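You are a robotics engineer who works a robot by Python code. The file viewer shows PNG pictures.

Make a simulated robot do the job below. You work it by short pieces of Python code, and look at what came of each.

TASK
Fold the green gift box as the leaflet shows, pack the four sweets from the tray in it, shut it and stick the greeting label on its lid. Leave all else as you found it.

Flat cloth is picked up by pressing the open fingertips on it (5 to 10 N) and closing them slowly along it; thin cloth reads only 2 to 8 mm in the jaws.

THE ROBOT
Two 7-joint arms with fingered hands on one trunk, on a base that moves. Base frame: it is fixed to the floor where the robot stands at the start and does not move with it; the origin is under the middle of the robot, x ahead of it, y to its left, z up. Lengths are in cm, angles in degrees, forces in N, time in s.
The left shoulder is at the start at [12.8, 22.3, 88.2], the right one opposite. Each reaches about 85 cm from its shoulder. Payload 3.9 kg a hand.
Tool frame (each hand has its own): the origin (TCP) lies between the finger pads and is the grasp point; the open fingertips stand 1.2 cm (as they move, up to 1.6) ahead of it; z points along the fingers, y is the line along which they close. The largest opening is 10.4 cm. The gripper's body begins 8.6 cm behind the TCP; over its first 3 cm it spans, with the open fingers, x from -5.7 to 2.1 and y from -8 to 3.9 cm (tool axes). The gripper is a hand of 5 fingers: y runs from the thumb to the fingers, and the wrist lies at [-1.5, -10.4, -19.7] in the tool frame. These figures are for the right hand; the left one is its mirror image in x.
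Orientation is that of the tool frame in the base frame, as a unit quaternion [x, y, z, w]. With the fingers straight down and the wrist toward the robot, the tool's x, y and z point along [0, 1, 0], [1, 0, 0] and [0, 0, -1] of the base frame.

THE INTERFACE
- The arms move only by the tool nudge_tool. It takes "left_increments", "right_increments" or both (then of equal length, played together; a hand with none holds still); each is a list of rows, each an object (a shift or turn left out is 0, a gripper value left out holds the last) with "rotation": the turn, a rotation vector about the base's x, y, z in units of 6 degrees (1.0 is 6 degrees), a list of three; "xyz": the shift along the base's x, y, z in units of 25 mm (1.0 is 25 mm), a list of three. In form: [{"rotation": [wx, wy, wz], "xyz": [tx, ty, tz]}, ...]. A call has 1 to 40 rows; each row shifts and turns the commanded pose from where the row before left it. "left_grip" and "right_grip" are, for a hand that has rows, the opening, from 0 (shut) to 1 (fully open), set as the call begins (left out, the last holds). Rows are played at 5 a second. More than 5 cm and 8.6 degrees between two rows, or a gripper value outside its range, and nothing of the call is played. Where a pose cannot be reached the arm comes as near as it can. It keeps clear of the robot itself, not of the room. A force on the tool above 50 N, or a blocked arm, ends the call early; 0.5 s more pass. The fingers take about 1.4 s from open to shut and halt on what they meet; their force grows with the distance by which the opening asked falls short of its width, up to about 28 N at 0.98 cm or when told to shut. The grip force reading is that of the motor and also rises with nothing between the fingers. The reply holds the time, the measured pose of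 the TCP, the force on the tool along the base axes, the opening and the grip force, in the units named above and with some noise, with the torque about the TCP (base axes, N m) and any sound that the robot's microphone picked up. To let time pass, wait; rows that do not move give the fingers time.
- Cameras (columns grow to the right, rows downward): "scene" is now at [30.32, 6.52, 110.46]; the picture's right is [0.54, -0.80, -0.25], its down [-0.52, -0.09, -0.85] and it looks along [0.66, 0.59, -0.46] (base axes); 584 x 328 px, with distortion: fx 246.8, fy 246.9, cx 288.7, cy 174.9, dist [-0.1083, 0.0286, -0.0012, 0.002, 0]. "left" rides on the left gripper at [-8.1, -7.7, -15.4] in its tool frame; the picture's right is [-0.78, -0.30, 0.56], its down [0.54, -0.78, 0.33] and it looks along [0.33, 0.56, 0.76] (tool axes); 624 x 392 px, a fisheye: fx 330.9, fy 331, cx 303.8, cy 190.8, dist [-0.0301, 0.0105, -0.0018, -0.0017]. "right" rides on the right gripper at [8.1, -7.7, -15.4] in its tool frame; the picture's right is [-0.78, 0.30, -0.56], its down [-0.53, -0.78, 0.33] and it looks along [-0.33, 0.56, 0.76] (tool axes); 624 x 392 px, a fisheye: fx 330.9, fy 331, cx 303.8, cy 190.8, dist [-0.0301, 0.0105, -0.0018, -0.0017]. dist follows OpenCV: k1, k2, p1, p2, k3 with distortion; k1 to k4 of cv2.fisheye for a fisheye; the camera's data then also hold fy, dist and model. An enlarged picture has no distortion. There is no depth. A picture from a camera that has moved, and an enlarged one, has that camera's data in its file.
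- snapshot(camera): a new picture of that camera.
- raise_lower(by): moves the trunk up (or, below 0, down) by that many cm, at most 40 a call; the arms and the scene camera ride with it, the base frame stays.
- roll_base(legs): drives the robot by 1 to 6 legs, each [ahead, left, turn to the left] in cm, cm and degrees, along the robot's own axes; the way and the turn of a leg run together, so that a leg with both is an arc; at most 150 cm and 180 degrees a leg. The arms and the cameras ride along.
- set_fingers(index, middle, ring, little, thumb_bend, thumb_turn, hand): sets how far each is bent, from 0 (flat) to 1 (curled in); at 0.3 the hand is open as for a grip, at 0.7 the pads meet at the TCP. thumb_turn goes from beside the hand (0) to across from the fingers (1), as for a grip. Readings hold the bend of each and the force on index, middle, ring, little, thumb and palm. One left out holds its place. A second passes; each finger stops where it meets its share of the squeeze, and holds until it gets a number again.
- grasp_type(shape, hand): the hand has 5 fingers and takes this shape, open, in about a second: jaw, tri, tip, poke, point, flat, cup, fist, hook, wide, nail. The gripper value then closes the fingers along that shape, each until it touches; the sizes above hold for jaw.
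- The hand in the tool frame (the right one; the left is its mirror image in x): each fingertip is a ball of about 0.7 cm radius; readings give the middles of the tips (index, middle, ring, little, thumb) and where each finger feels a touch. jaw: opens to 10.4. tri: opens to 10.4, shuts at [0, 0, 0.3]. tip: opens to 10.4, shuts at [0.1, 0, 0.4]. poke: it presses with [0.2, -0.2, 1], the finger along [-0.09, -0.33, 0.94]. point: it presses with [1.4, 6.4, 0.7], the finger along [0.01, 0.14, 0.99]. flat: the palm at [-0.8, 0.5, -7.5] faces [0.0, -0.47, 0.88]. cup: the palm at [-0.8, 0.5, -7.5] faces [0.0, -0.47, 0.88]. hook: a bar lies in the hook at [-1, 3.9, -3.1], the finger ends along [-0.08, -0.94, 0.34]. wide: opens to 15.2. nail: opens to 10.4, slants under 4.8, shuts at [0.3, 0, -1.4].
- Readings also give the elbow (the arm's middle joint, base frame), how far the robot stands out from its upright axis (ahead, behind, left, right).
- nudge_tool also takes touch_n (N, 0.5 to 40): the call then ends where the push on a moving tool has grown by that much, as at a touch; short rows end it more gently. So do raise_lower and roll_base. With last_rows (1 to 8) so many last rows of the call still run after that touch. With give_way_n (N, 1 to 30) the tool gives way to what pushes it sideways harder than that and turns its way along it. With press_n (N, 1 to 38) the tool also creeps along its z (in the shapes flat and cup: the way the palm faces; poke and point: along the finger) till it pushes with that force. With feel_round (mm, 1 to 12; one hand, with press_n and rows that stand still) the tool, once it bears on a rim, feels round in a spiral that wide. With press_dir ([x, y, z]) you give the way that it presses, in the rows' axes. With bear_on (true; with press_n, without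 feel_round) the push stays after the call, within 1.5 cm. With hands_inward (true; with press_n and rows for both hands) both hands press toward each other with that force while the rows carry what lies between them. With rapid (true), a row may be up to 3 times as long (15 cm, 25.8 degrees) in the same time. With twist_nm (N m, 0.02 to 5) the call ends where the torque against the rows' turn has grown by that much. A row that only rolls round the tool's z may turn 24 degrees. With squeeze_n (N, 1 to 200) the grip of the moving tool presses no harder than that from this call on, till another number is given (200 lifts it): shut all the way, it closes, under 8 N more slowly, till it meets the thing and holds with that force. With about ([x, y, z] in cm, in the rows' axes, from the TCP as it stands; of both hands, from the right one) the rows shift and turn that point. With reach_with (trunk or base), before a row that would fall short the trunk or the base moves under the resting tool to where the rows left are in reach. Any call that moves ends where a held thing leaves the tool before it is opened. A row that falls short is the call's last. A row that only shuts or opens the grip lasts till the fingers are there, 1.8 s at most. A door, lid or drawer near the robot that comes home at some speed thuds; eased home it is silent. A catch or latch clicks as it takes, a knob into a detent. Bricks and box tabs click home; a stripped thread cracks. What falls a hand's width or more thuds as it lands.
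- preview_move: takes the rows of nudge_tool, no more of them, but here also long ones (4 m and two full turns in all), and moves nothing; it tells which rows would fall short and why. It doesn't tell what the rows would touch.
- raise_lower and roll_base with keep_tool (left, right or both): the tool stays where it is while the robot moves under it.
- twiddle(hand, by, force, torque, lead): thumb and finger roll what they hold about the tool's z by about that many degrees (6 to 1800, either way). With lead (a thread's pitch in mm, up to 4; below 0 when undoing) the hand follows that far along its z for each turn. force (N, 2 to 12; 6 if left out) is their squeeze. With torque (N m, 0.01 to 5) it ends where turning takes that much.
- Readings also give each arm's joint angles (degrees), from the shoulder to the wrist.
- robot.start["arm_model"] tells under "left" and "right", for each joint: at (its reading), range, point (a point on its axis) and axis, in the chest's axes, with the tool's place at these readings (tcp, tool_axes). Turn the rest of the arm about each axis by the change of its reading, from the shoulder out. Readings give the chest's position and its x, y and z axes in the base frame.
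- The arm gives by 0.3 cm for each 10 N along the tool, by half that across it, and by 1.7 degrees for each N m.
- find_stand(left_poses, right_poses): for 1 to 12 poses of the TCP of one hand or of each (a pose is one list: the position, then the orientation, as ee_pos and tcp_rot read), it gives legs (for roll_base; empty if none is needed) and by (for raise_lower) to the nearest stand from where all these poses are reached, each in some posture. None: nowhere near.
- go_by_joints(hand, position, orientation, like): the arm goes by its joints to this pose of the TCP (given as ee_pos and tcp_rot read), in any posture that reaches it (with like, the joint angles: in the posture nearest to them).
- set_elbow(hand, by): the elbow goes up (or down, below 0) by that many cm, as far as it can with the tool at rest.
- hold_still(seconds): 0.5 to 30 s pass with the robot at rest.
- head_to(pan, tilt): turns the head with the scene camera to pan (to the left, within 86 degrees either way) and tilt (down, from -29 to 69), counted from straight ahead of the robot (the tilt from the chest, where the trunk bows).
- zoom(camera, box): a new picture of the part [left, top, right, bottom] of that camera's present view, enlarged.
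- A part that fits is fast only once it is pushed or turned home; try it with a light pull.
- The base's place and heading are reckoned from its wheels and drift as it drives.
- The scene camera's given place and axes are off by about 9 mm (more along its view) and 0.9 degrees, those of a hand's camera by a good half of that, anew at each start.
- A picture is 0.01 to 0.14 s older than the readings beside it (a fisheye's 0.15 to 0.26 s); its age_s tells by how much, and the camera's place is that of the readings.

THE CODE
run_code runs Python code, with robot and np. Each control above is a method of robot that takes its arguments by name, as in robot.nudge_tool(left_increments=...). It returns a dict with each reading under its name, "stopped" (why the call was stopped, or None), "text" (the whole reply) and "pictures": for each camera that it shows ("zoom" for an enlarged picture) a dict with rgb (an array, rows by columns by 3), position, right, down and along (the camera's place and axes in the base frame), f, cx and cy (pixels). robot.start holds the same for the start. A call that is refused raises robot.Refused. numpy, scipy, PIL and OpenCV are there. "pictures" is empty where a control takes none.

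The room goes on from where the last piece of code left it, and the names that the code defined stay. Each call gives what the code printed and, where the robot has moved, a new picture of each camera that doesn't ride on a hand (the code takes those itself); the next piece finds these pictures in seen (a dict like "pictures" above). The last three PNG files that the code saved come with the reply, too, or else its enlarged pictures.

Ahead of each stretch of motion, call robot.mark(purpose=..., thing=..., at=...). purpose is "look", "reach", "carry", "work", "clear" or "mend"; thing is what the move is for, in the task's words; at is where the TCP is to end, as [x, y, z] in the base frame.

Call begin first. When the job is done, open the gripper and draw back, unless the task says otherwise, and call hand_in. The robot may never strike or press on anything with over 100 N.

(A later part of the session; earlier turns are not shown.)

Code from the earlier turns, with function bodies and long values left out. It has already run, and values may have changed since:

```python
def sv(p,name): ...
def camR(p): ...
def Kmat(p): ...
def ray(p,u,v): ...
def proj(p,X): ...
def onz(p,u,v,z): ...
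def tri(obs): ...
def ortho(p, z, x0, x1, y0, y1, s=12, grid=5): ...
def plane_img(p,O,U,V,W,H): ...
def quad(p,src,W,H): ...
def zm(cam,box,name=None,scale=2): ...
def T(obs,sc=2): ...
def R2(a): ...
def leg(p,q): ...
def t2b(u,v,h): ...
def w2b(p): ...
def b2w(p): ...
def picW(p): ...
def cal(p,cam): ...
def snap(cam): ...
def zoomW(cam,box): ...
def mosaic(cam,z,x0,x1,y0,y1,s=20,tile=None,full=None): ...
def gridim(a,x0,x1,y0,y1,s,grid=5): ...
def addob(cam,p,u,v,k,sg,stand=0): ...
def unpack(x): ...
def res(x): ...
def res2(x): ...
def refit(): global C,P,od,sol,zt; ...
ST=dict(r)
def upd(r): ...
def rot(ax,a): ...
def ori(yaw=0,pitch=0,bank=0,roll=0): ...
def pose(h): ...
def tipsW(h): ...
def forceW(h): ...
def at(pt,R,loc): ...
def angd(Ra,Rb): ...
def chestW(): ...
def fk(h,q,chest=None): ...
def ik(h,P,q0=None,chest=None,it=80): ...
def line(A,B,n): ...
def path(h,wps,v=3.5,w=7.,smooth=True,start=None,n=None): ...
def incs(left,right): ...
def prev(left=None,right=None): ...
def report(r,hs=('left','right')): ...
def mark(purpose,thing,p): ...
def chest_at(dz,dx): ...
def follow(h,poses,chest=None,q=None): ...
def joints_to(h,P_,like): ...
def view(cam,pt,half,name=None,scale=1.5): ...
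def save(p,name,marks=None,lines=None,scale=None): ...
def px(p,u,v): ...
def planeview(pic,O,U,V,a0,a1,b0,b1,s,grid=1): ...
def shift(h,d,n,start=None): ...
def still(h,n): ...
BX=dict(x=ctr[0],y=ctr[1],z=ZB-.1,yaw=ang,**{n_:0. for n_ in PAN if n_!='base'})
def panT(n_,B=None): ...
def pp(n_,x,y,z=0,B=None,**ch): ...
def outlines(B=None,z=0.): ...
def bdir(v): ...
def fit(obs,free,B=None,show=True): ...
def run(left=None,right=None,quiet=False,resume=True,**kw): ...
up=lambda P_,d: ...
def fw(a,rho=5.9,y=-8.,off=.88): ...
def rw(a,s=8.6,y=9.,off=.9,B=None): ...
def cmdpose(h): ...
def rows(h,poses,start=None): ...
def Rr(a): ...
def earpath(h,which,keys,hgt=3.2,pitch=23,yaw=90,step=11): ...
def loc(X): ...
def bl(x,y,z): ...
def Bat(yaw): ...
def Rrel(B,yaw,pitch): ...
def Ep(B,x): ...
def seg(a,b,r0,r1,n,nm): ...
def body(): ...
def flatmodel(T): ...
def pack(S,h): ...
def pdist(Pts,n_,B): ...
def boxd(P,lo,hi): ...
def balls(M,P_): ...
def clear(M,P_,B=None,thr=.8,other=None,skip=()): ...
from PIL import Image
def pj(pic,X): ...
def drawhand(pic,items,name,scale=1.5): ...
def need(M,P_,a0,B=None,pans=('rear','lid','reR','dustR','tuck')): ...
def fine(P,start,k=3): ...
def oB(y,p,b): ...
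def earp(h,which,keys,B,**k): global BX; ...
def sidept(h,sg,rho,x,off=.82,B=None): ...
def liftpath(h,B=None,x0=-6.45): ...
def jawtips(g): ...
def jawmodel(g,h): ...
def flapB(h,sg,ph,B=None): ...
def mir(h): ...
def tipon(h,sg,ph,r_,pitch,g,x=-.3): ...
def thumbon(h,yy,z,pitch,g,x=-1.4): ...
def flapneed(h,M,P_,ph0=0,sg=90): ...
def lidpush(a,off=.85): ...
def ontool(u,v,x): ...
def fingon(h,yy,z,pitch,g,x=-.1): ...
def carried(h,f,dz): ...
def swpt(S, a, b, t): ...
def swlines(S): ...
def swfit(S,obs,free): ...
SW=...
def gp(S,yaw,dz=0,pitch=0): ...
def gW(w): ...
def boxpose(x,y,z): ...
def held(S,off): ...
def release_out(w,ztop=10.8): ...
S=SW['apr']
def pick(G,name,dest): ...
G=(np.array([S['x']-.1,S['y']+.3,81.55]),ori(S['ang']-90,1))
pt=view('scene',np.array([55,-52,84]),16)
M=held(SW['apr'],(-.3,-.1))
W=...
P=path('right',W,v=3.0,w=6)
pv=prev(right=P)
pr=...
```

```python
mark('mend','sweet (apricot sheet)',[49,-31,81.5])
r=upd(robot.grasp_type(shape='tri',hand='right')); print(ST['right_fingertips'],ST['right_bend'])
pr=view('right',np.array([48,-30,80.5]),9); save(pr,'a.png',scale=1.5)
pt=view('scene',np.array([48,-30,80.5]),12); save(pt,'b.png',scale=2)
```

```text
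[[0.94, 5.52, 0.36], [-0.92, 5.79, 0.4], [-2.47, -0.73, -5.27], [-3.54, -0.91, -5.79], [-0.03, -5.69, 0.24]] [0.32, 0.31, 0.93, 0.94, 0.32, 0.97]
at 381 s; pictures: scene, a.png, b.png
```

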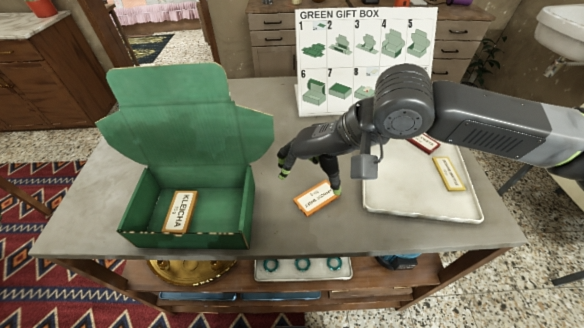

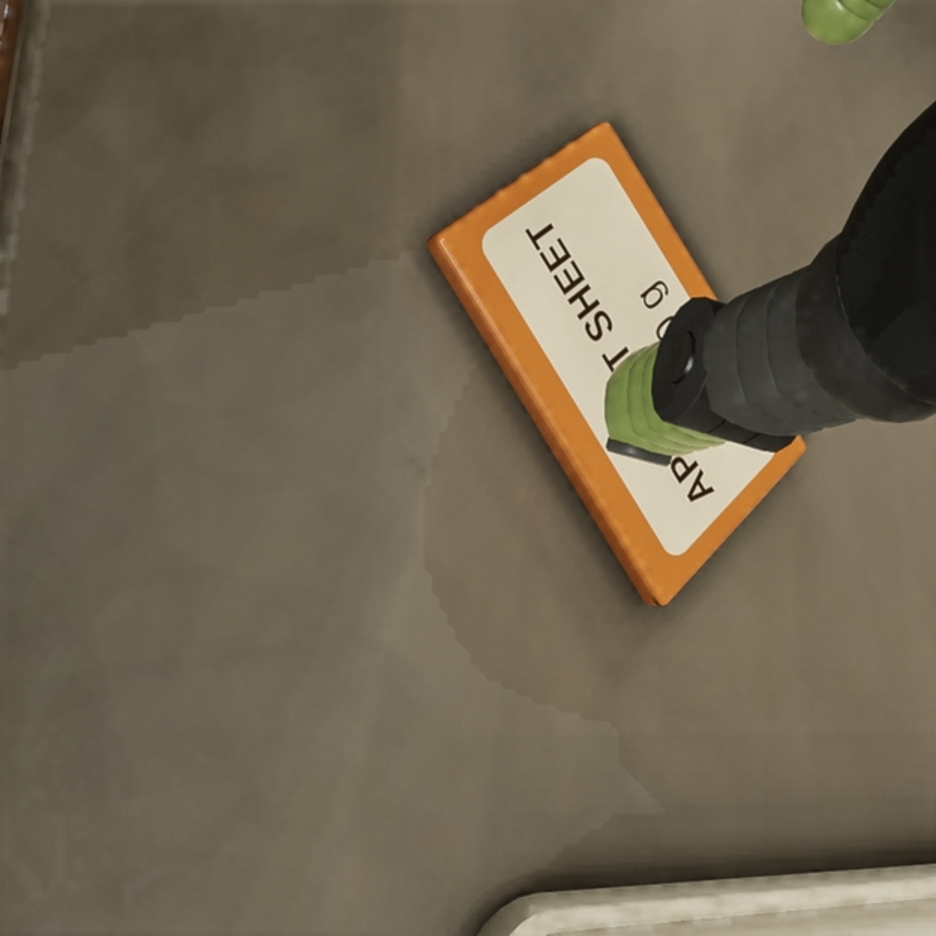

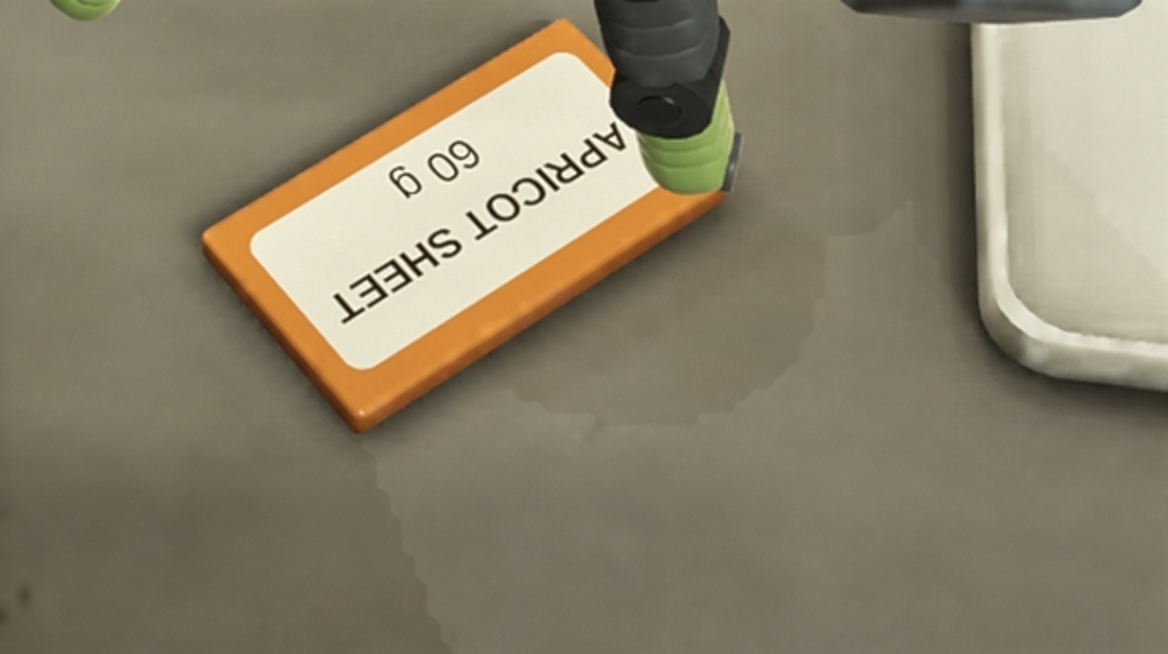

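```python
S=SW['apr']; S.update(z=80.1,H=.75,x=49,y=-29,ang=125)
swfit(S,[(px(pr,607,122),1,-1,1),(px(pr,438,241),1,1,1),(px(pr,662,605),-1,1,1),(px(pr,806,447),-1,-1,1),(px(pt,202,236),1,-1,1),(px(pt,562,18),-1,-1,1),(px(pt,362,413),1,1,1),(px(pt,359,434),1,1,0)],['x','y','ang'])
G=(np.array([S['x'],S['y'],81.35]),ori(S['ang']-90,.7))
P=path('right',[(G[0]+[0,0,4],G[1]),(G[0]+[0,0,1.0],G[1])],v=2.2)
mark('mend','sweet (apricot sheet)',G[0])
r=run(right=P,right_grip=gW(S['W']+1.4),quiet=True)
r=run(right=line(pose('right'),(G[0]+[0,0,-.8],G[1]),6),touch_n=3,quiet=True); print(np.round(tipsW('right'),2))
r=run(right=still('right',6),right_grip=0.,squeeze_n=8,press_n=5); print(ST['right_fingertips'])
if ST['right_gripper_width']>3.2:
    t=up(pose('right'),np.array([0,0,2.0]))
    r=run(right=path('right',[t],v=.8)+[t]*3,resume=False); print(ST['right_fingertips'])
    pt=view('scene',pose('right')[0],10); save(pt,'b.png',scale=2)
    pr=view('right',pose('right')[0],7); save(pr,'a.png',scale=1.5)
```

```text
{'x': 50.62, 'y': -27.89, 'ang': 124.41, 'L': 9.86, 'W': 5.35, 'H': 0.75, 'z': 80.1} [0.1  0.14 0.16 0.15 0.02 0.07 0.11 0.06]
t 384.7 stopped: stopped in row 6 (right hand): the force on the tool changed by as much as was asked; the commanded pose now lies on the row's line, as far along as the tool got
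  >> right joints allow a turn about the tool's z of: [130.0, -200.0]
  >> stops so far: 1, the hardest at 54 N
  >> stopped in row 6 (right hand): the force on the tool changed by as much as was asked; the commanded pose now lies on the row's line, as far along as the tool got
  right p [ 50.42 -28.04  81.29] z [ 0.01  0.   -1.  ] y [0.83 0.56 0.01] F [-0.09 -0.29 -0.8 ] w 7.18 ff [0.1, 0.0, 0.1, 0.0, 0.1, 0.0]
[[ 53.52 -25.03  81.03]
 [ 54.49 -26.37  80.91]
 [ 51.24 -30.52  86.78]
 [ 51.7  -31.61  87.41]
 [ 46.91 -30.43  80.9 ]]
t 387.4 stopped: None
  >> left_mean force: [0.03, 0.09, 0.07]
  >> right_mean force: [1.2, -0.87, 5.4]
  >> right_touch: [[0.85, 2.51, 0.39], [-0.83, 2.58, 0.38], -, -, [0.26, -3.46, 0.69]]
  >> right joints allow a turn about the tool's z of: [130.0, -200.0]
  >> stops so far: 1, the hardest at 54 N
  right p [ 50.48 -27.9   81.24] z [ 0.01  0.01 -1.  ] y [0.83 0.56 0.01] F [-1.63 -1.16  5.  ] w 4.93 ff [2.8, 3.5, 0.0, 0.0, 10.6, 0.0]
[[0.86, 3.08, 0.38], [-0.73, 2.98, 0.37], [-2.49, -0.55, -6.4], [-3.72, -0.69, -6.87], [0.03, -3.6, 0.33]]
t 388.8 stopped: None
  >> left_mean force: [0.12, 0.08, -0.35]
  >> right_mean force: [0.09, -0.07, -0.35]
  >> right_touch: [[0.86, 2.54, 0.47], [-0.82, 2.66, 0.45], -, -, [0.05, -2.91, 0.27]]
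  >> right joints allow a turn about the tool's z of: [120.0, -200.0]
  >> stops so far: 1, the hardest at 54 N
  right p [ 50.58 -27.97  82.83] z [ 0.01  0.01 -1.  ] y [0.83 0.56 0.01] F [-0.18 -0.57 -1.  ] w 4.91 ff [3.6, 4.4, 0.1, 0.0, 8.0, 0.0]
[[0.85, 3.09, 0.33], [-0.75, 3.17, 0.4], [-2.48, -0.41, -6.66], [-3.68, -0.52, -7.15], [-0.03, -3.51, 0.35]]
at 389 s; pictures: scene, b.png, a.png
```

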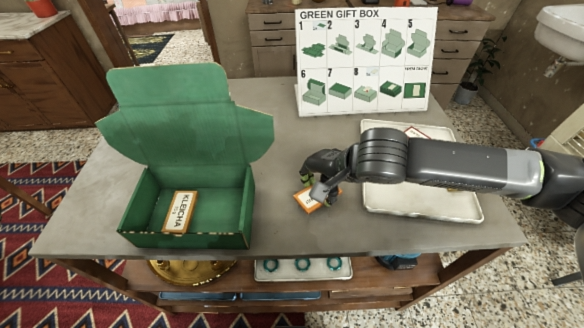

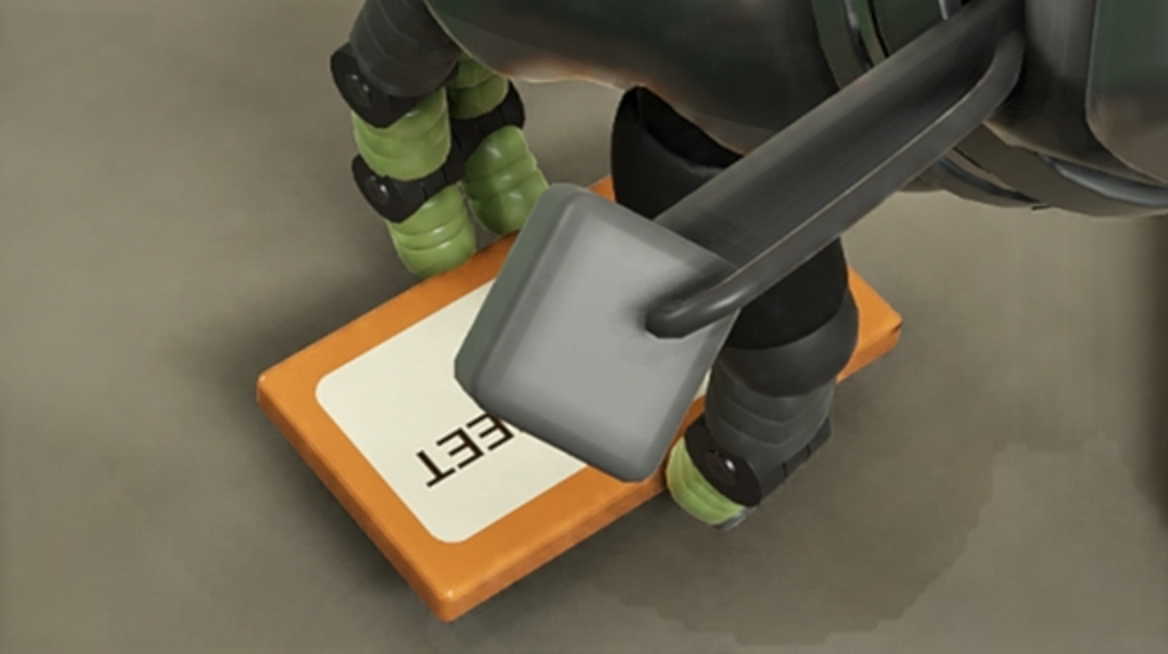

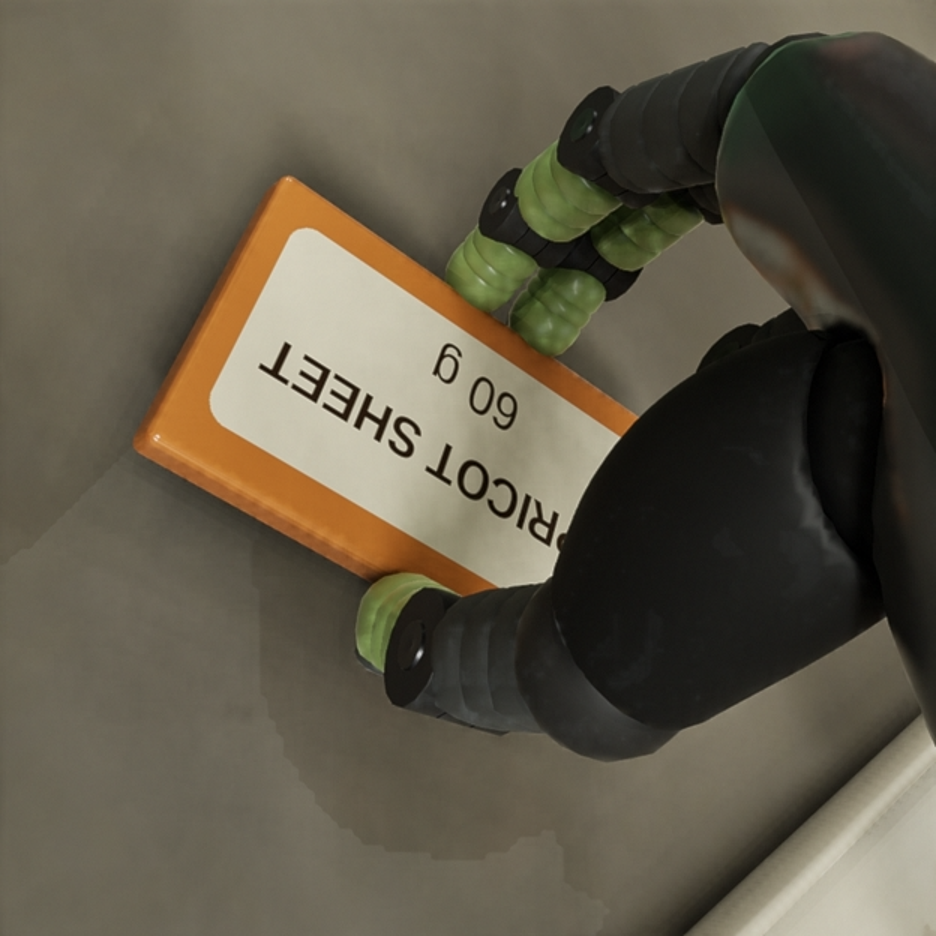

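```python
pr_a=view('right',pose('right')[0],7)
for i in range(2):
    r=upd(robot.hold_still(seconds=.8)); print(r['t'],r.get('right_touch'),ST['right_fingertips'][:2],ST['right_fingertips'][4],ST['right_gripper_width'])
pr_b=view('right',pose('right')[0],7)
d=np.abs(pr_a['rgb'].astype(int)-pr_b['rgb']).astype(np.uint8); Image.fromarray(np.hstack([pr_b['rgb'],np.clip(d*4.,0,255).astype(np.uint8)])).save('a.png')
```

```text
389.6 [[0.8, 2.68, 0.39], [-0.78, 2.59, 0.39], None, None, [0.05, -2.94, 0.25]] [[0.85, 3.09, 0.33], [-0.75, 3.17, 0.4]] [-0.03, -3.51, 0.35] 4.91
390.4 [[0.82, 2.61, 0.42], [-0.77, 2.58, 0.42], None, None, [-0.01, -2.95, 0.28]] [[0.85, 3.09, 0.33], [-0.75, 3.17, 0.4]] [-0.03, -3.51, 0.35] 4.91
at 390 s; pictures: scene, a.png
```

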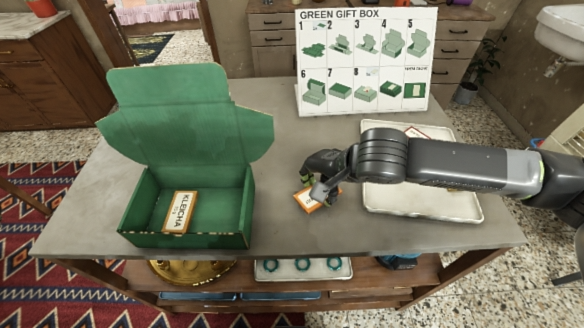

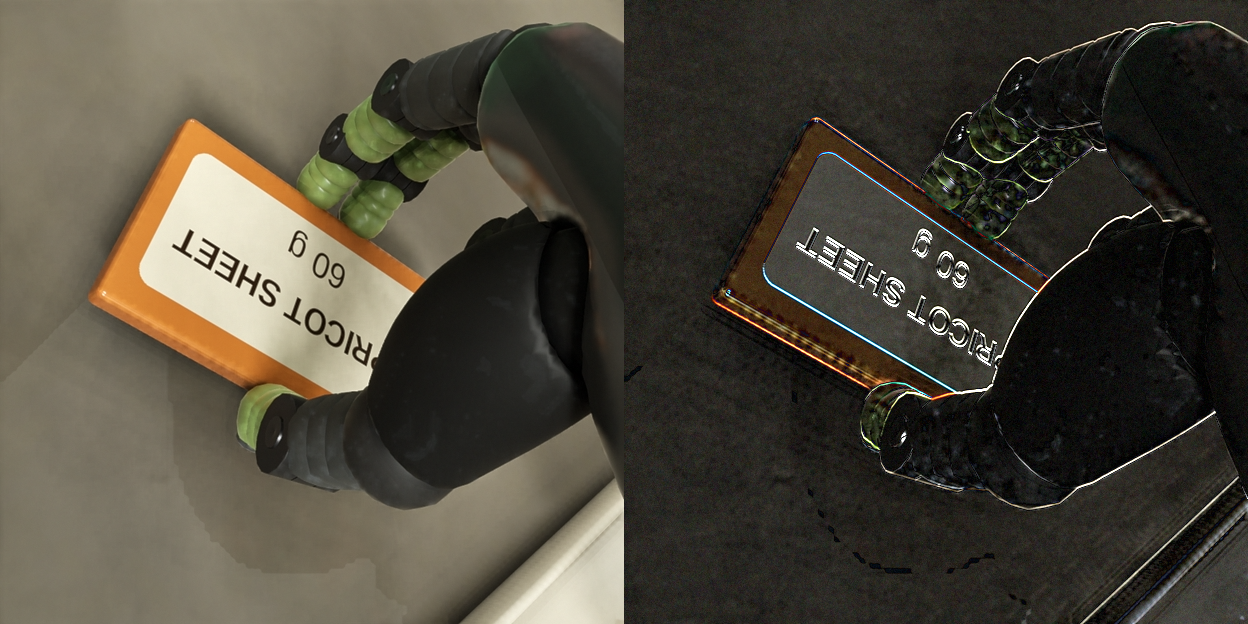

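```python
M=held(SW['apr'],(0,-.15))
W=[(np.array([48.5,-27,88.5]),ori(52,.7)),(pp('base',.4,-19,11.2),ori(78,.5)),boxpose(.2,-6,11.0),boxpose(.4,-3.2,8),boxpose(.4,-3.2,2.3)]
P=path('right',W,v=2.6,w=6)
for x in P:
    c_=clear(M,x,thr=.9)
    if c_: print(np.round(x[0],1),c_)
pv=prev(right=P)
if 'every row' in pv['text']:
    mark('carry','sweet (apricot sheet)',boxpose(.4,-3.2,1.3)[0])
    r=run(right=P,resume=False)
    if not r['stopped']:
        r=run(right=line(pose('right'),boxpose(.4,-3.2,.7),5),touch_n=2.5,resume=False,quiet=True)
    pb=view('scene',np.array([47,0,85]),20); save(pb,'a.png',scale=2)
    pr=snap('right'); save(pr,'b.png',scale=1.5)
```

```text
[46.9 -3.9 82.5] ['base/middletip 0.7+', 'table/middletip 0.9']
PREVIEW every row is in reach
right fingertips at the last pose, as now bent (base frame): [[91.6, 7.8, 82.3], [91.1, 9.3, 82.3], [94.0, 12.0, 89.3], [93.7, 13.1, 89.8], [97.7, 10.5, 82.4]]
t 394.9 stopped: None
  >> right_touch: [[0.71, 2.6, 0.46], [-0.78, 2.64, 0.27], -, -, [0.0, -2.94, 0.34]]
  >> right joints allow a turn about the tool's z of: [130.0, -80.0]
  >> stops so far: 1, the hardest at 54 N
  right p [46.79 -3.85 82.81] z [ 0.  0. -1.] y [0.01 1.   0.  ] F [-0.02 -0.73 -1.  ] w 4.93 ff [3.6, 4.5, 0.1, 0.0, 8.0, 0.0]
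t 396.3 stopped: stopped in row 5 (right hand): the force on the tool changed by as much as was asked; the commanded pose now lies on the row's line, as far along as the tool got
  >> right_touch: [[0.83, 2.66, 0.45], [-0.81, 2.55, 0.28], -, -, [0.03, -2.91, 0.26]]
  >> right joints allow a turn about the tool's z of: [130.0, -70.0]
  >> stops so far: 1, the hardest at 54 N
  >> stopped in row 5 (right hand): the force on the tool changed by as much as was asked; the commanded pose now lies on the row's line, as far along as the tool got
  right p [46.86 -3.94 81.73] z [ 0.  0. -1.] y [0.01 1.   0.  ] F [-0.02 -0.73 -0.6 ] w 4.94 ff [3.5, 4.4, 0.0, 0.1, 8.0, 0.0]
at 396 s; pictures: scene, a.png, b.png
```

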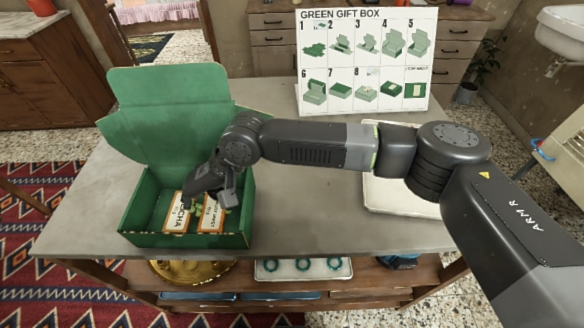

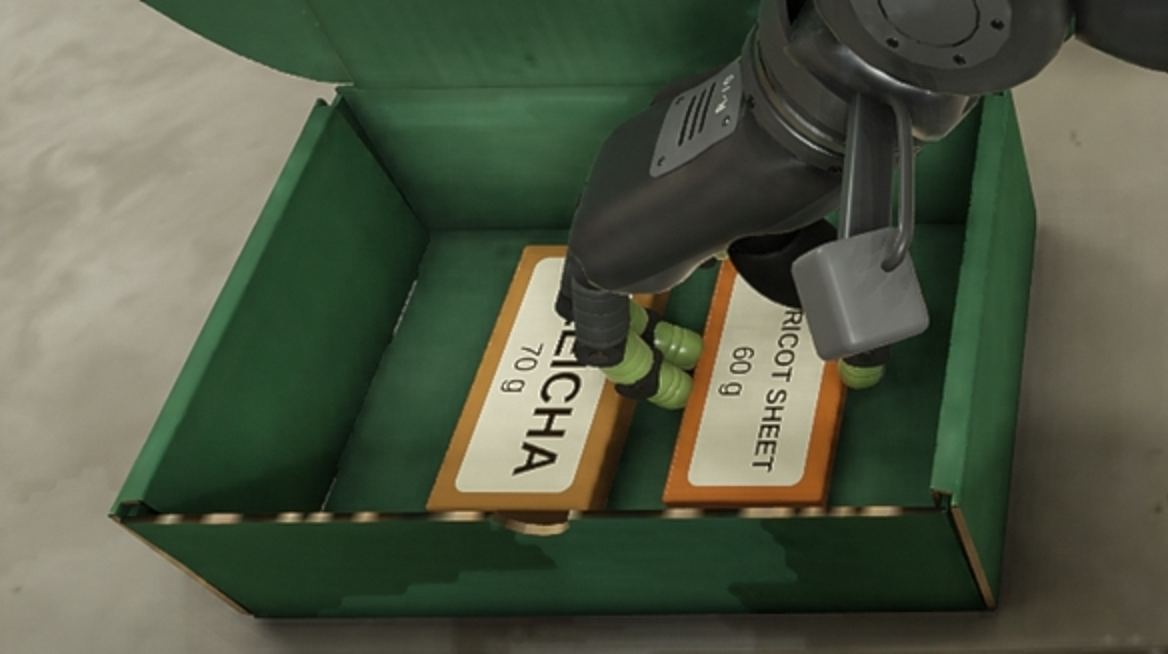

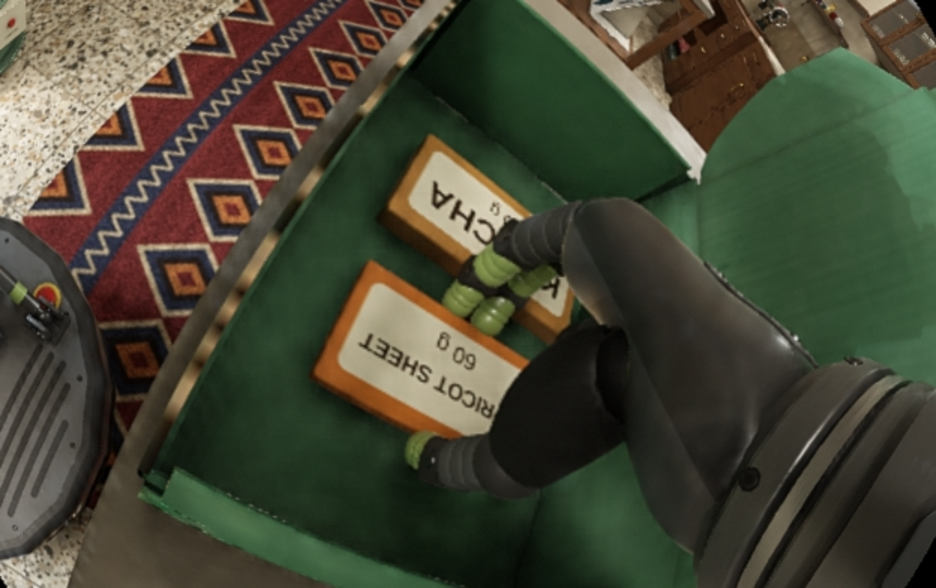

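```python
import inspect
print(BX, SW)
print(pose('right'), pose('left'))
```

```text
{'x': 46.5449200386168, 'y': -0.6429423188770685, 'z': 80.2, 'yaw': -0.6233894814416285, 'front': 88.2313966269665, 'rear': 85.02193323878669, 'lid': 1.2997075744888211, 'tuck': 0.0, 'feL': 86.0825844052034, 'reL': 91.69634266341403, 'dustL': 0.0, 'sideL': 90, 'spineL': 90.0, 'inL': 90.0, 'feR': 89.5, 'reR': 90, 'dustR': 0.0, 'sideR': 90, 'spineR': 90.0, 'inR': 90.0, 'tip': 0} {'apr': {'x': 50.62328263829281, 'y': -27.891711212195183, 'ang': 124.4126559885711, 'L': 9.863692987610275, 'W': 5.348460523708641, 'H': 0.75, 'z': 80.1}, 'kle': {'x': 64.50881325209697, 'y': -48.714635315373485, 'ang': -1.167466545912059, 'L': 11.059602096739221, 'W': 5.52311576817783, 'H': 0.9639562933910374, 'z': 80.4}, 'ses': {'x': 56.653682457303304, 'y': -61.96022110778004, 'ang': -0.5704007223796737, 'L': 10.849546768866283, 'W': 4.302214910337697, 'H': 0.6623021690999775, 'z': 80.4}, 'date': {'x': 68.92291811386886, 'y': -58.77580035184198, 'ang': 36.77329863468562, 'L': 9.801884538713997, 'W': 5.299217105543441, 'H': 0.9491815920475078, 'z': 80.4}}
(array([46.86, -3.94, 81.73]), array([[-1.  ,  0.01,  0.  ],
       [ 0.01,  1.  ,  0.  ],
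       [-0.  ,  0.  , -1.  ]])) (array([34.13, 31.22, 95.48]), array([[ 0.82,  0.56,  0.1 ],
       [ 0.57, -0.81, -0.14],
       [-0.  ,  0.17, -0.99]]))
at 396 s; pictures: none, as the robot has not moved
```

```python
r=release_out(5.7); report(r,['right'])
p=view('scene',pp('base',0,0,3),18); save(p,'a.png',lines=outlines(BX),scale=1.5)
s=snap('scene'); save(s,'b.png',lines=swlines(SW['ses'])+swlines(SW['date']),scale=2)
h=snap('right'); save(h,'c.png',scale=1.6)
```

```text
t 398.6 stopped: None
  >> right joints allow a turn about the tool's z of: [120.0, -70.0]
  >> stops so far: 1, the hardest at 54 N
  right p [46.71 -3.12 91.08] z [ 0.  0. -1.] y [0.01 1.   0.  ] F [-0.48  0.47  0.  ] w 5.7 ff [0.0, 0.0, 0.0, 0.0, 0.1, 0.1]
at 399 s; pictures: scene, a.png, b.png, c.png
```

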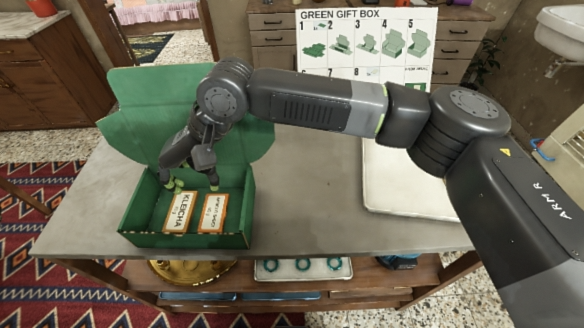

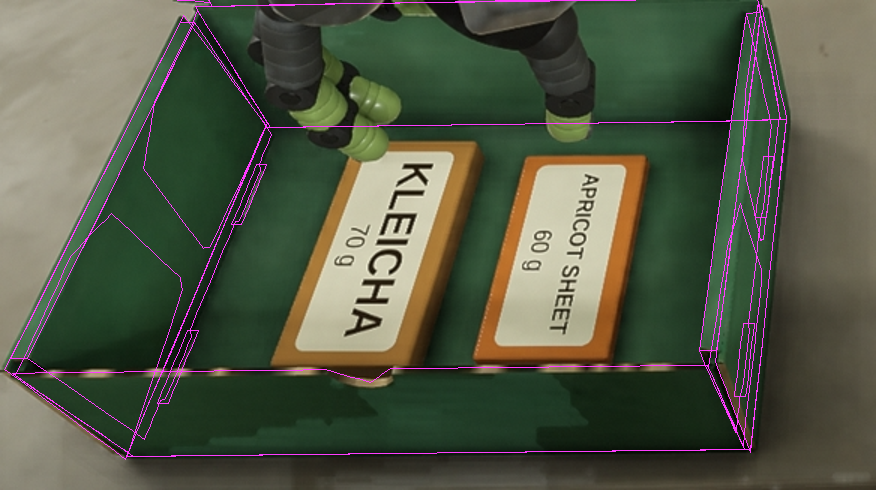

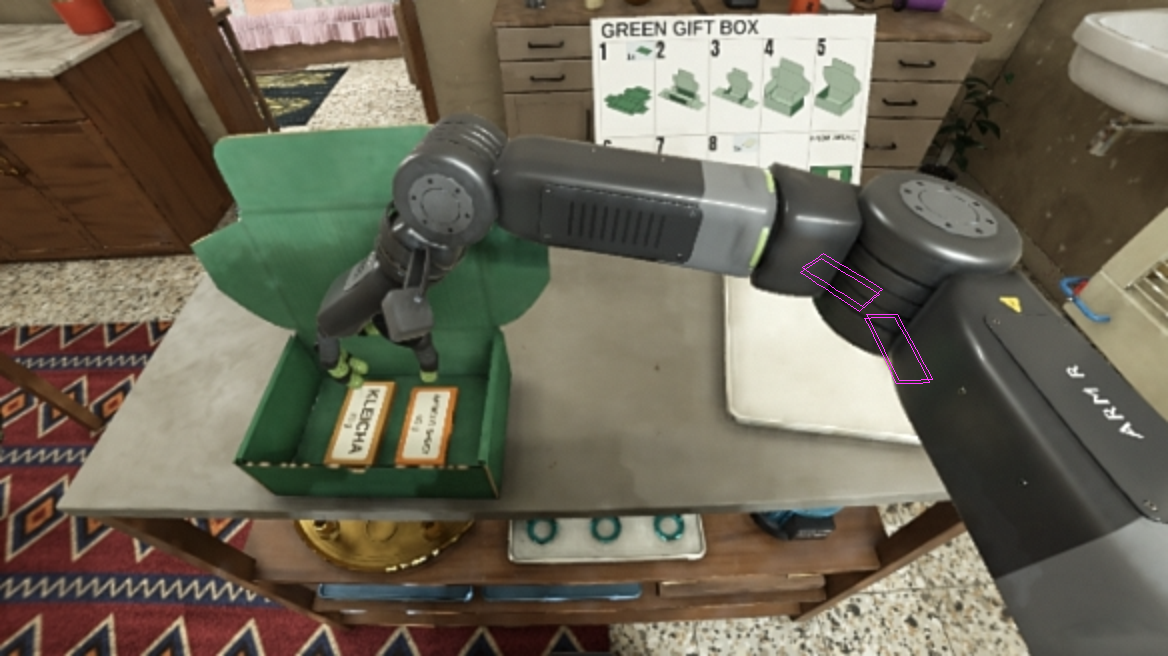

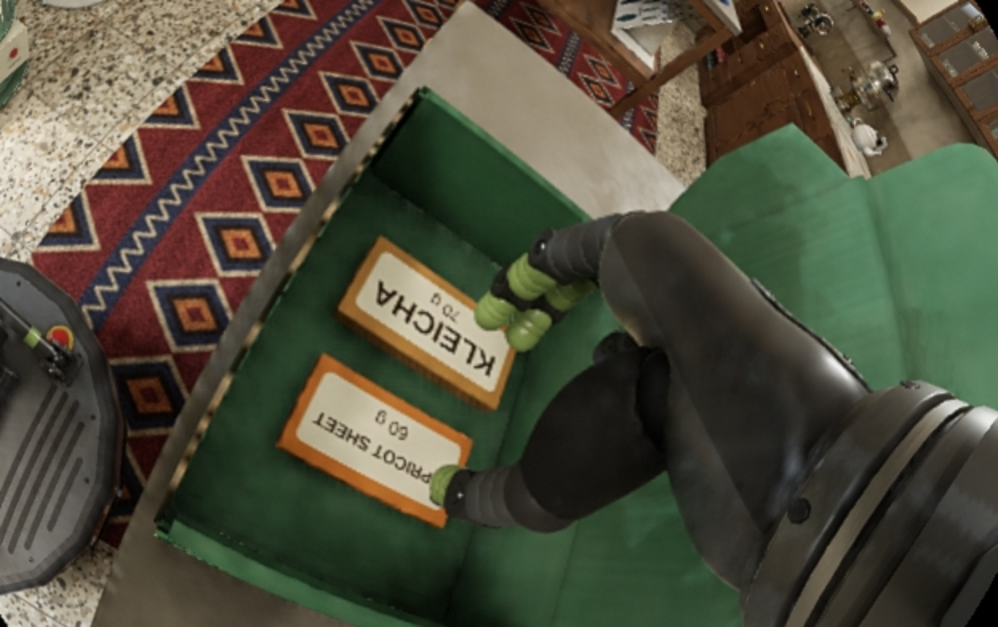

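```python
S=SW['ses']; Rg=ori(90+S['ang'],.7); G=np.array([S['x'],S['y'],81.7])
P=path('right',[boxpose(.4,-19,11.8),(np.array([52,-45,91.]),Rg),(G+[0,0.2,5.0],Rg)],v=3.8)
prev(right=P); print(len(P))
mark('reach','sesame sweet',P[-1][0]); r=run(right=P,right_grip=gW(S['W']+1.2))
p=view('right',[S['x'],S['y'],81],10); save(p,'a.png',lines=swlines(S),scale=1.5)
q=view('scene',[62,-60,81],16); save(q,'b.png',lines=swlines(S)+swlines(SW['date']),scale=1.5)
```

```text
PREVIEW every row is in reach
right fingertips at the last pose, as now bent (base frame): [[143.3, 34.5, 86.2], [142.8, 36.1, 86.2], [146.4, 38.9, 92.0], [146.2, 40.0, 92.7], [150.0, 37.4, 86.2]]
19
t 403.1 stopped: None
  >> right joints allow a turn about the tool's z of: [260.0, -80.0]
  >> stops so far: 1, the hardest at 54 N
  right p [ 56.61 -61.59  86.36] z [ 0.    0.01 -1.  ] y [0.01 1.   0.01] F [ 0.38 -0.44 -0.2 ] w 5.77 ff [0.0, 0.0, 0.0, 0.0, 0.0, 0.0]
at 403 s; pictures: scene, a.png, b.png
```

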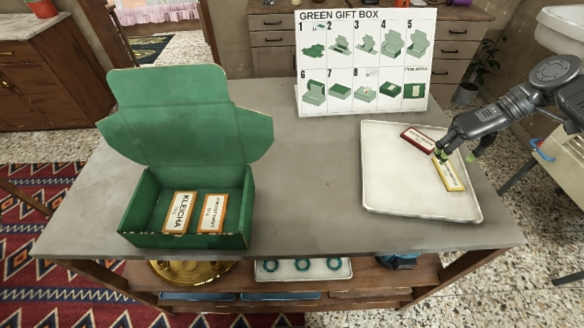

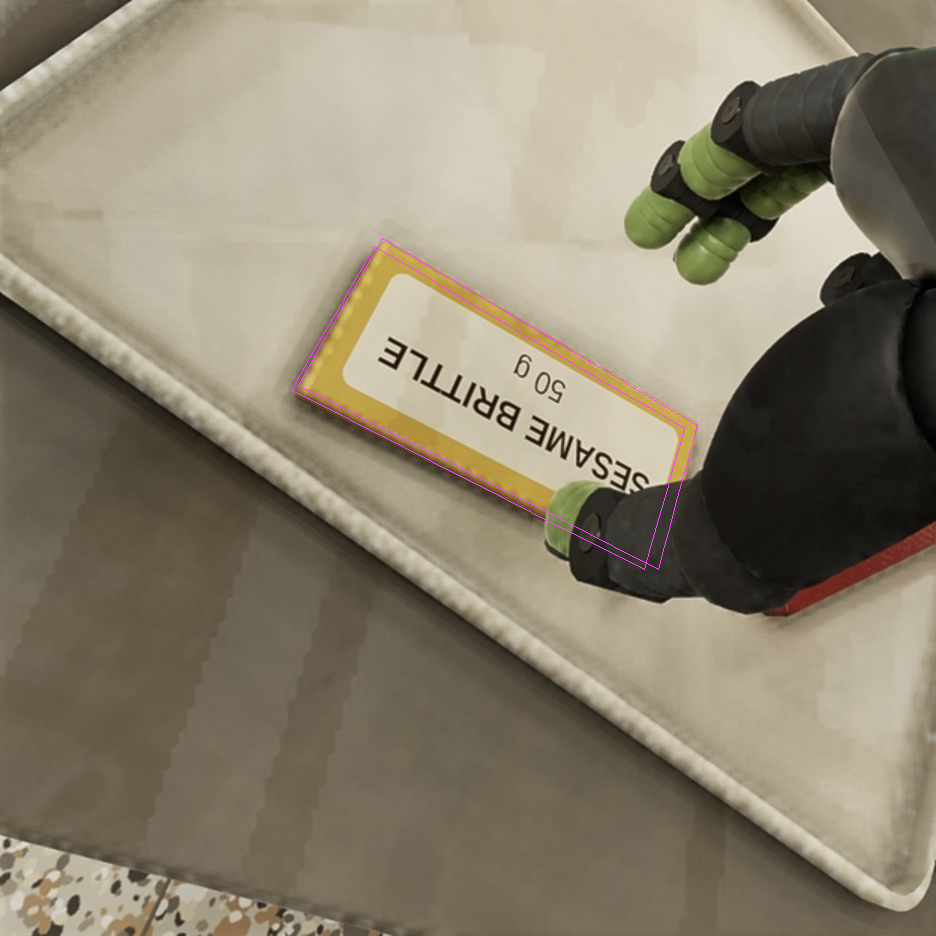

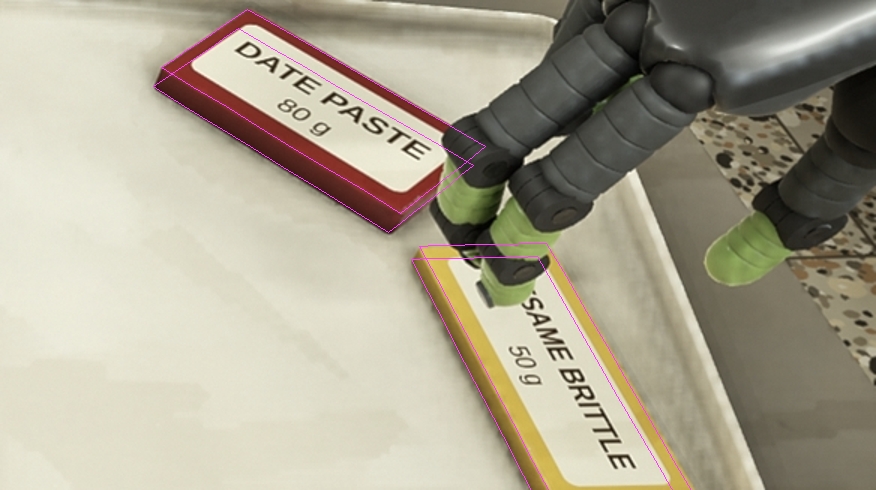

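```python
print(onz(*px(p,440,550),81.7),onz(*px(p,440,572),81.7),onz(*px(p,450,520),80.4))
print(tipsW('right'), pose('right'))
T=tipsW('right'); c=pose('right')[0]; mid=(T[4]+(T[0]+T[1])/2)/2; print(mid-c)
G=np.array([S['x']-0.1,S['y']+0.1,82.5])
mark('reach','sesame sweet',G-[0,0,.8])
r=run(right=path('right',[(G,Rg)],v=1.5),quiet=True)
r=run(right=shift('right',[0,0,-1.3],4),touch_n=3); print(tipsW('right'))
p=view('right',[S['x'],S['y'],81],8); save(p,'a.png',lines=swlines(S),scale=1.2)
```

```text
[ 55.75 -66.14  81.7 ] [ 55.95 -66.57  81.7 ] [ 56.16 -65.17  80.4 ]
[[ 55.77 -58.03  86.02]
 [ 57.44 -58.13  86.02]
 [ 59.12 -62.34  91.86]
 [ 60.25 -62.45  92.56]
 [ 56.67 -65.3   86.01]] (array([ 56.61, -61.59,  86.36]), array([[-1.  ,  0.01,  0.  ],
       [ 0.01,  1.  ,  0.01],
       [-0.  ,  0.01, -1.  ]]))
[ 0.02 -0.1  -0.34]
t 405.9 stopped: stopped in row 4 (right hand): the force on the tool changed by as much as was asked; the commanded pose now lies on the row's line, as far along as the tool got
  >> right joints allow a turn about the tool's z of: [250.0, -70.0]
  >> stops so far: 1, the hardest at 54 N
  >> stopped in row 4 (right hand): the force on the tool changed by as much as was asked; the commanded pose now lies on the row's line, as far along as the tool got
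  right p [ 56.5  -62.02  81.66] z [-0.    0.01 -1.  ] y [0.01 1.   0.01] F [ 0.25  0.45 -0.1 ] w 5.77 ff [0.0, 0.0, 0.1, 0.0, 0.1, 0.0]
[[ 55.66 -58.46  81.31]
 [ 57.33 -58.56  81.32]
 [ 59.02 -62.77  87.16]
 [ 60.15 -62.88  87.86]
 [ 56.54 -65.73  81.32]]
at 406 s; pictures: scene, a.png
```

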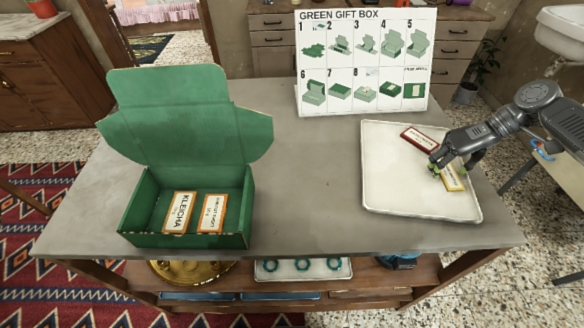

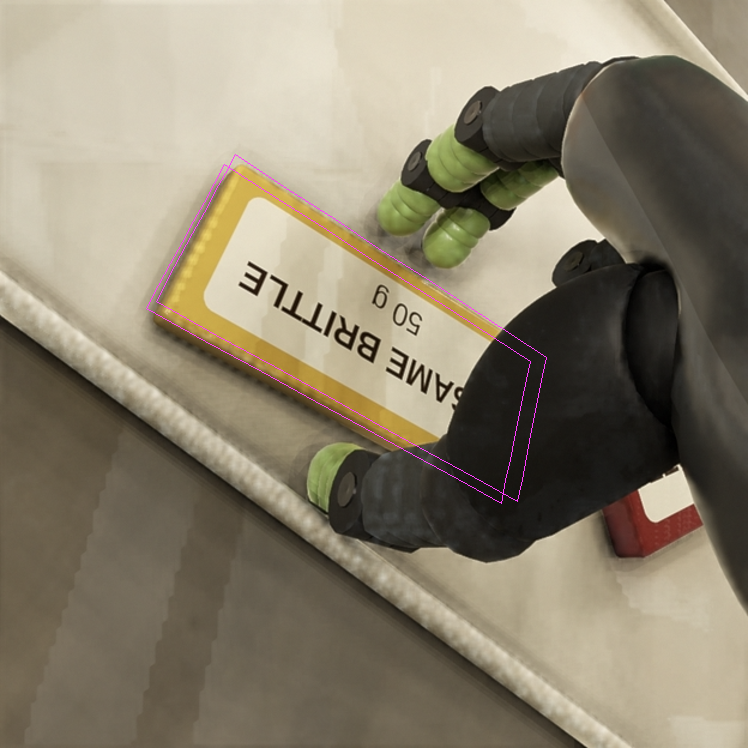

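```python
c=pose('right'); c2=up(c,[0,.2,-.1])
r=run(right=[c2]*6,right_grip=0,squeeze_n=8,press_n=5); print(tipsW('right'))
p=view('right',[S['x'],S['y'],81],8); save(p,'a.png',scale=1.1)
```

```text
t 407.7 stopped: None
  >> left_mean force: [0.04, -0.02, 0.07]
  >> right_mean force: [1.07, 0.15, 3.37]
  >> right_touch: [[0.88, 2.04, 0.43], [-0.91, 1.98, 0.4], -, -, [0.16, -2.96, 0.72]]
  >> right joints allow a turn about the tool's z of: [250.0, -80.0]
  >> stops so far: 1, the hardest at 54 N
  right p [ 56.43 -61.71  81.49] z [-0.    0.01 -1.  ] y [0.01 1.   0.01] F [ 0.2  -1.33  4.8 ] w 3.97 ff [4.0, 3.4, 0.0, 0.0, 12.3, 0.0]
[[ 55.57 -59.2   81.1 ]
 [ 57.34 -59.21  81.12]
 [ 58.83 -62.43  87.57]
 [ 59.92 -62.48  88.19]
 [ 56.41 -64.8   81.14]]
at 408 s; pictures: scene, a.png
```

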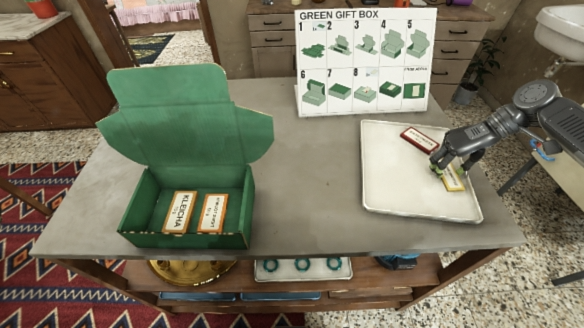

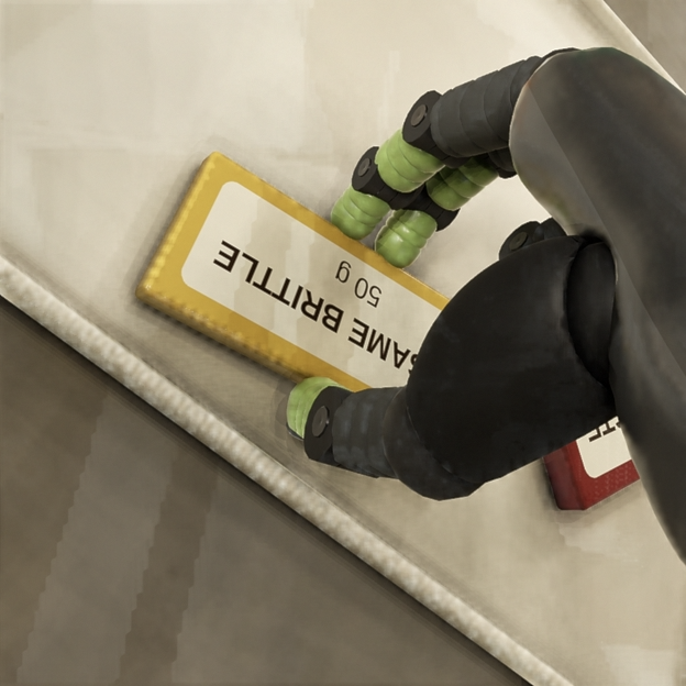

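```python
c=pose('right')
tgt=boxpose(.3,-3.4,6.0)
mark('carry','sesame sweet',boxpose(.3,-3.4,2.5)[0])
r=run(right=shift('right',[0,.2,2.6],4),resume=False)
ff=ST['right_finger forces']
if not r['stopped'] and ff[4]>3 and ST['right_gripper_width']>3.6:
    P=path('right',[(np.array([53,-50,88.5]),tgt[1]),boxpose(.4,-26,11.0),boxpose(.4,-17,11.3),boxpose(.3,-5,10.8),tgt],v=2.6)
    r=run(right=P,resume=False)
p=view('right',pose('right')[0]-[0,0,2],12); save(p,'a.png',scale=1.2)
q=view('scene',pp('base',0,0,3),18); save(q,'b.png',scale=1.5)
```

```text
t 408.9 stopped: None
  >> right_touch: [[0.98, 1.97, 0.38], [-0.87, 2.02, 0.4], -, -, [-0.06, -2.46, 0.32]]
  >> right joints allow a turn about the tool's z of: [250.0, -80.0]
  >> stops so far: 1, the hardest at 54 N
  right p [ 56.45 -61.47  84.06] z [-0.    0.01 -1.  ] y [0.01 1.   0.01] F [-0.35 -0.1  -0.8 ] w 3.95 ff [4.1, 3.5, 0.0, 0.1, 7.8, 0.1]
t 414.9 stopped: None
  >> right_touch: [[0.86, 2.0, 0.34], [-0.9, 2.01, 0.34], -, -, [-0.03, -2.5, 0.52]]
  >> right joints allow a turn about the tool's z of: [130.0, -80.0]
  >> stops so far: 1, the hardest at 54 N
  right p [46.83 -4.05 86.21] z [-0.    0.01 -1.  ] y [0.01 1.   0.01] F [ 0.14 -1.2   0.5 ] w 3.73 ff [3.8, 4.2, 0.0, 0.1, 8.0, 0.1]
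at 415 s; pictures: scene, a.png, b.png
```

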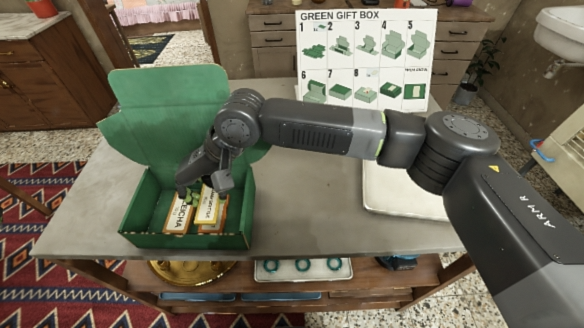

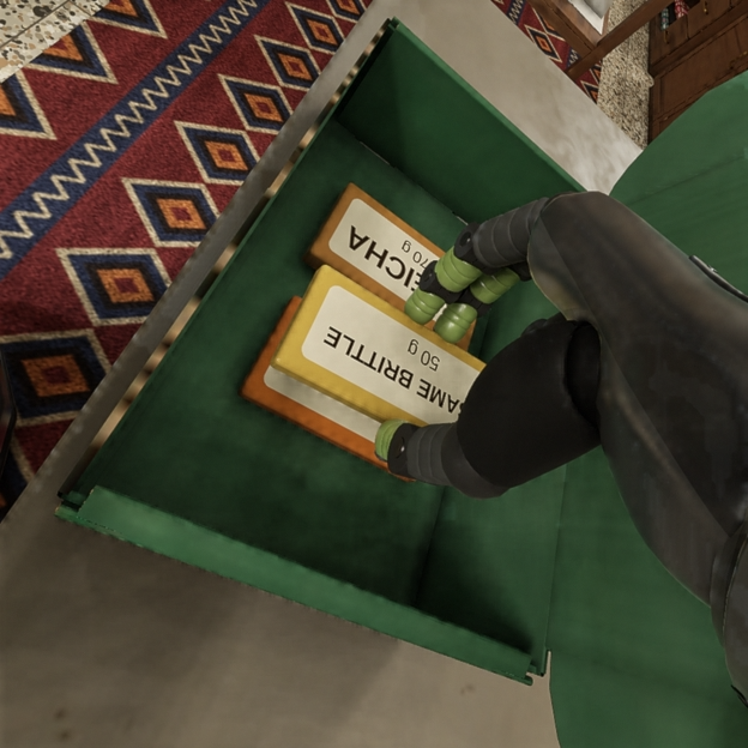

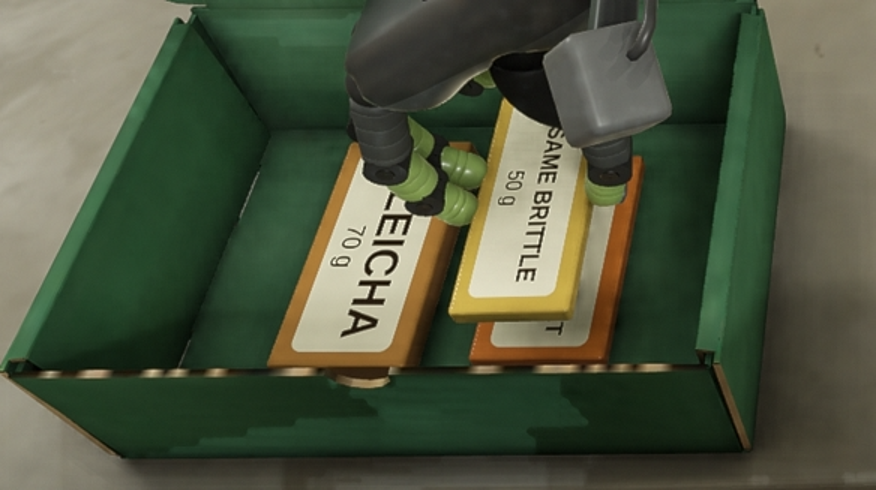

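```python
r=run(right=path('right',[boxpose(.3,-3.3,3.4)],v=1.3),resume=False,quiet=True)
r=run(right=shift('right',[0,0,-1.8],6),touch_n=2.5,resume=False)
z=pose('right')[0][2]
if r['stopped'] and z<83.2:
    r=release_out(4.9); report(r,['right'])
p=view('right',pp('base',0,0,1),12); save(p,'a.png',scale=1.2)
q=view('scene',pp('base',0,0,3),18); save(q,'b.png',lines=outlines(BX),scale=1.5)
```

```text
t 418.6 stopped: stopped in row 6 (right hand): the force on the tool changed by as much as was asked; the commanded pose now lies on the row's line, as far along as the tool got
  >> right_touch: [[0.74, 2.0, 0.42], [-0.87, 1.97, 0.32], -, -, [-0.04, -2.55, 0.3]]
  >> right joints allow a turn about the tool's z of: [130.0, -80.0]
  >> stops so far: 1, the hardest at 54 N
  >> stopped in row 6 (right hand): the force on the tool changed by as much as was asked; the commanded pose now lies on the row's line, as far along as the tool got
  right p [46.74 -4.12 82.41] z [ 0.  0. -1.] y [0.01 1.   0.  ] F [-0.09 -0.6   0.6 ] w 3.76 ff [4.4, 4.0, 0.0, 0.1, 8.3, 0.1]
t 421.2 stopped: None
  >> right joints allow a turn about the tool's z of: [120.0, -80.0]
  >> stops so far: 1, the hardest at 54 N
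  right p [46.69 -3.24 90.95] z [ 0.   -0.01 -1.  ] y [ 0.01  1.   -0.01] F [ 1.23  0.55 -0.1 ] w 4.9 ff [0.0, 0.0, 0.0, 0.0, 0.0, 0.1]
at 421 s; pictures: scene, a.png, b.png
```

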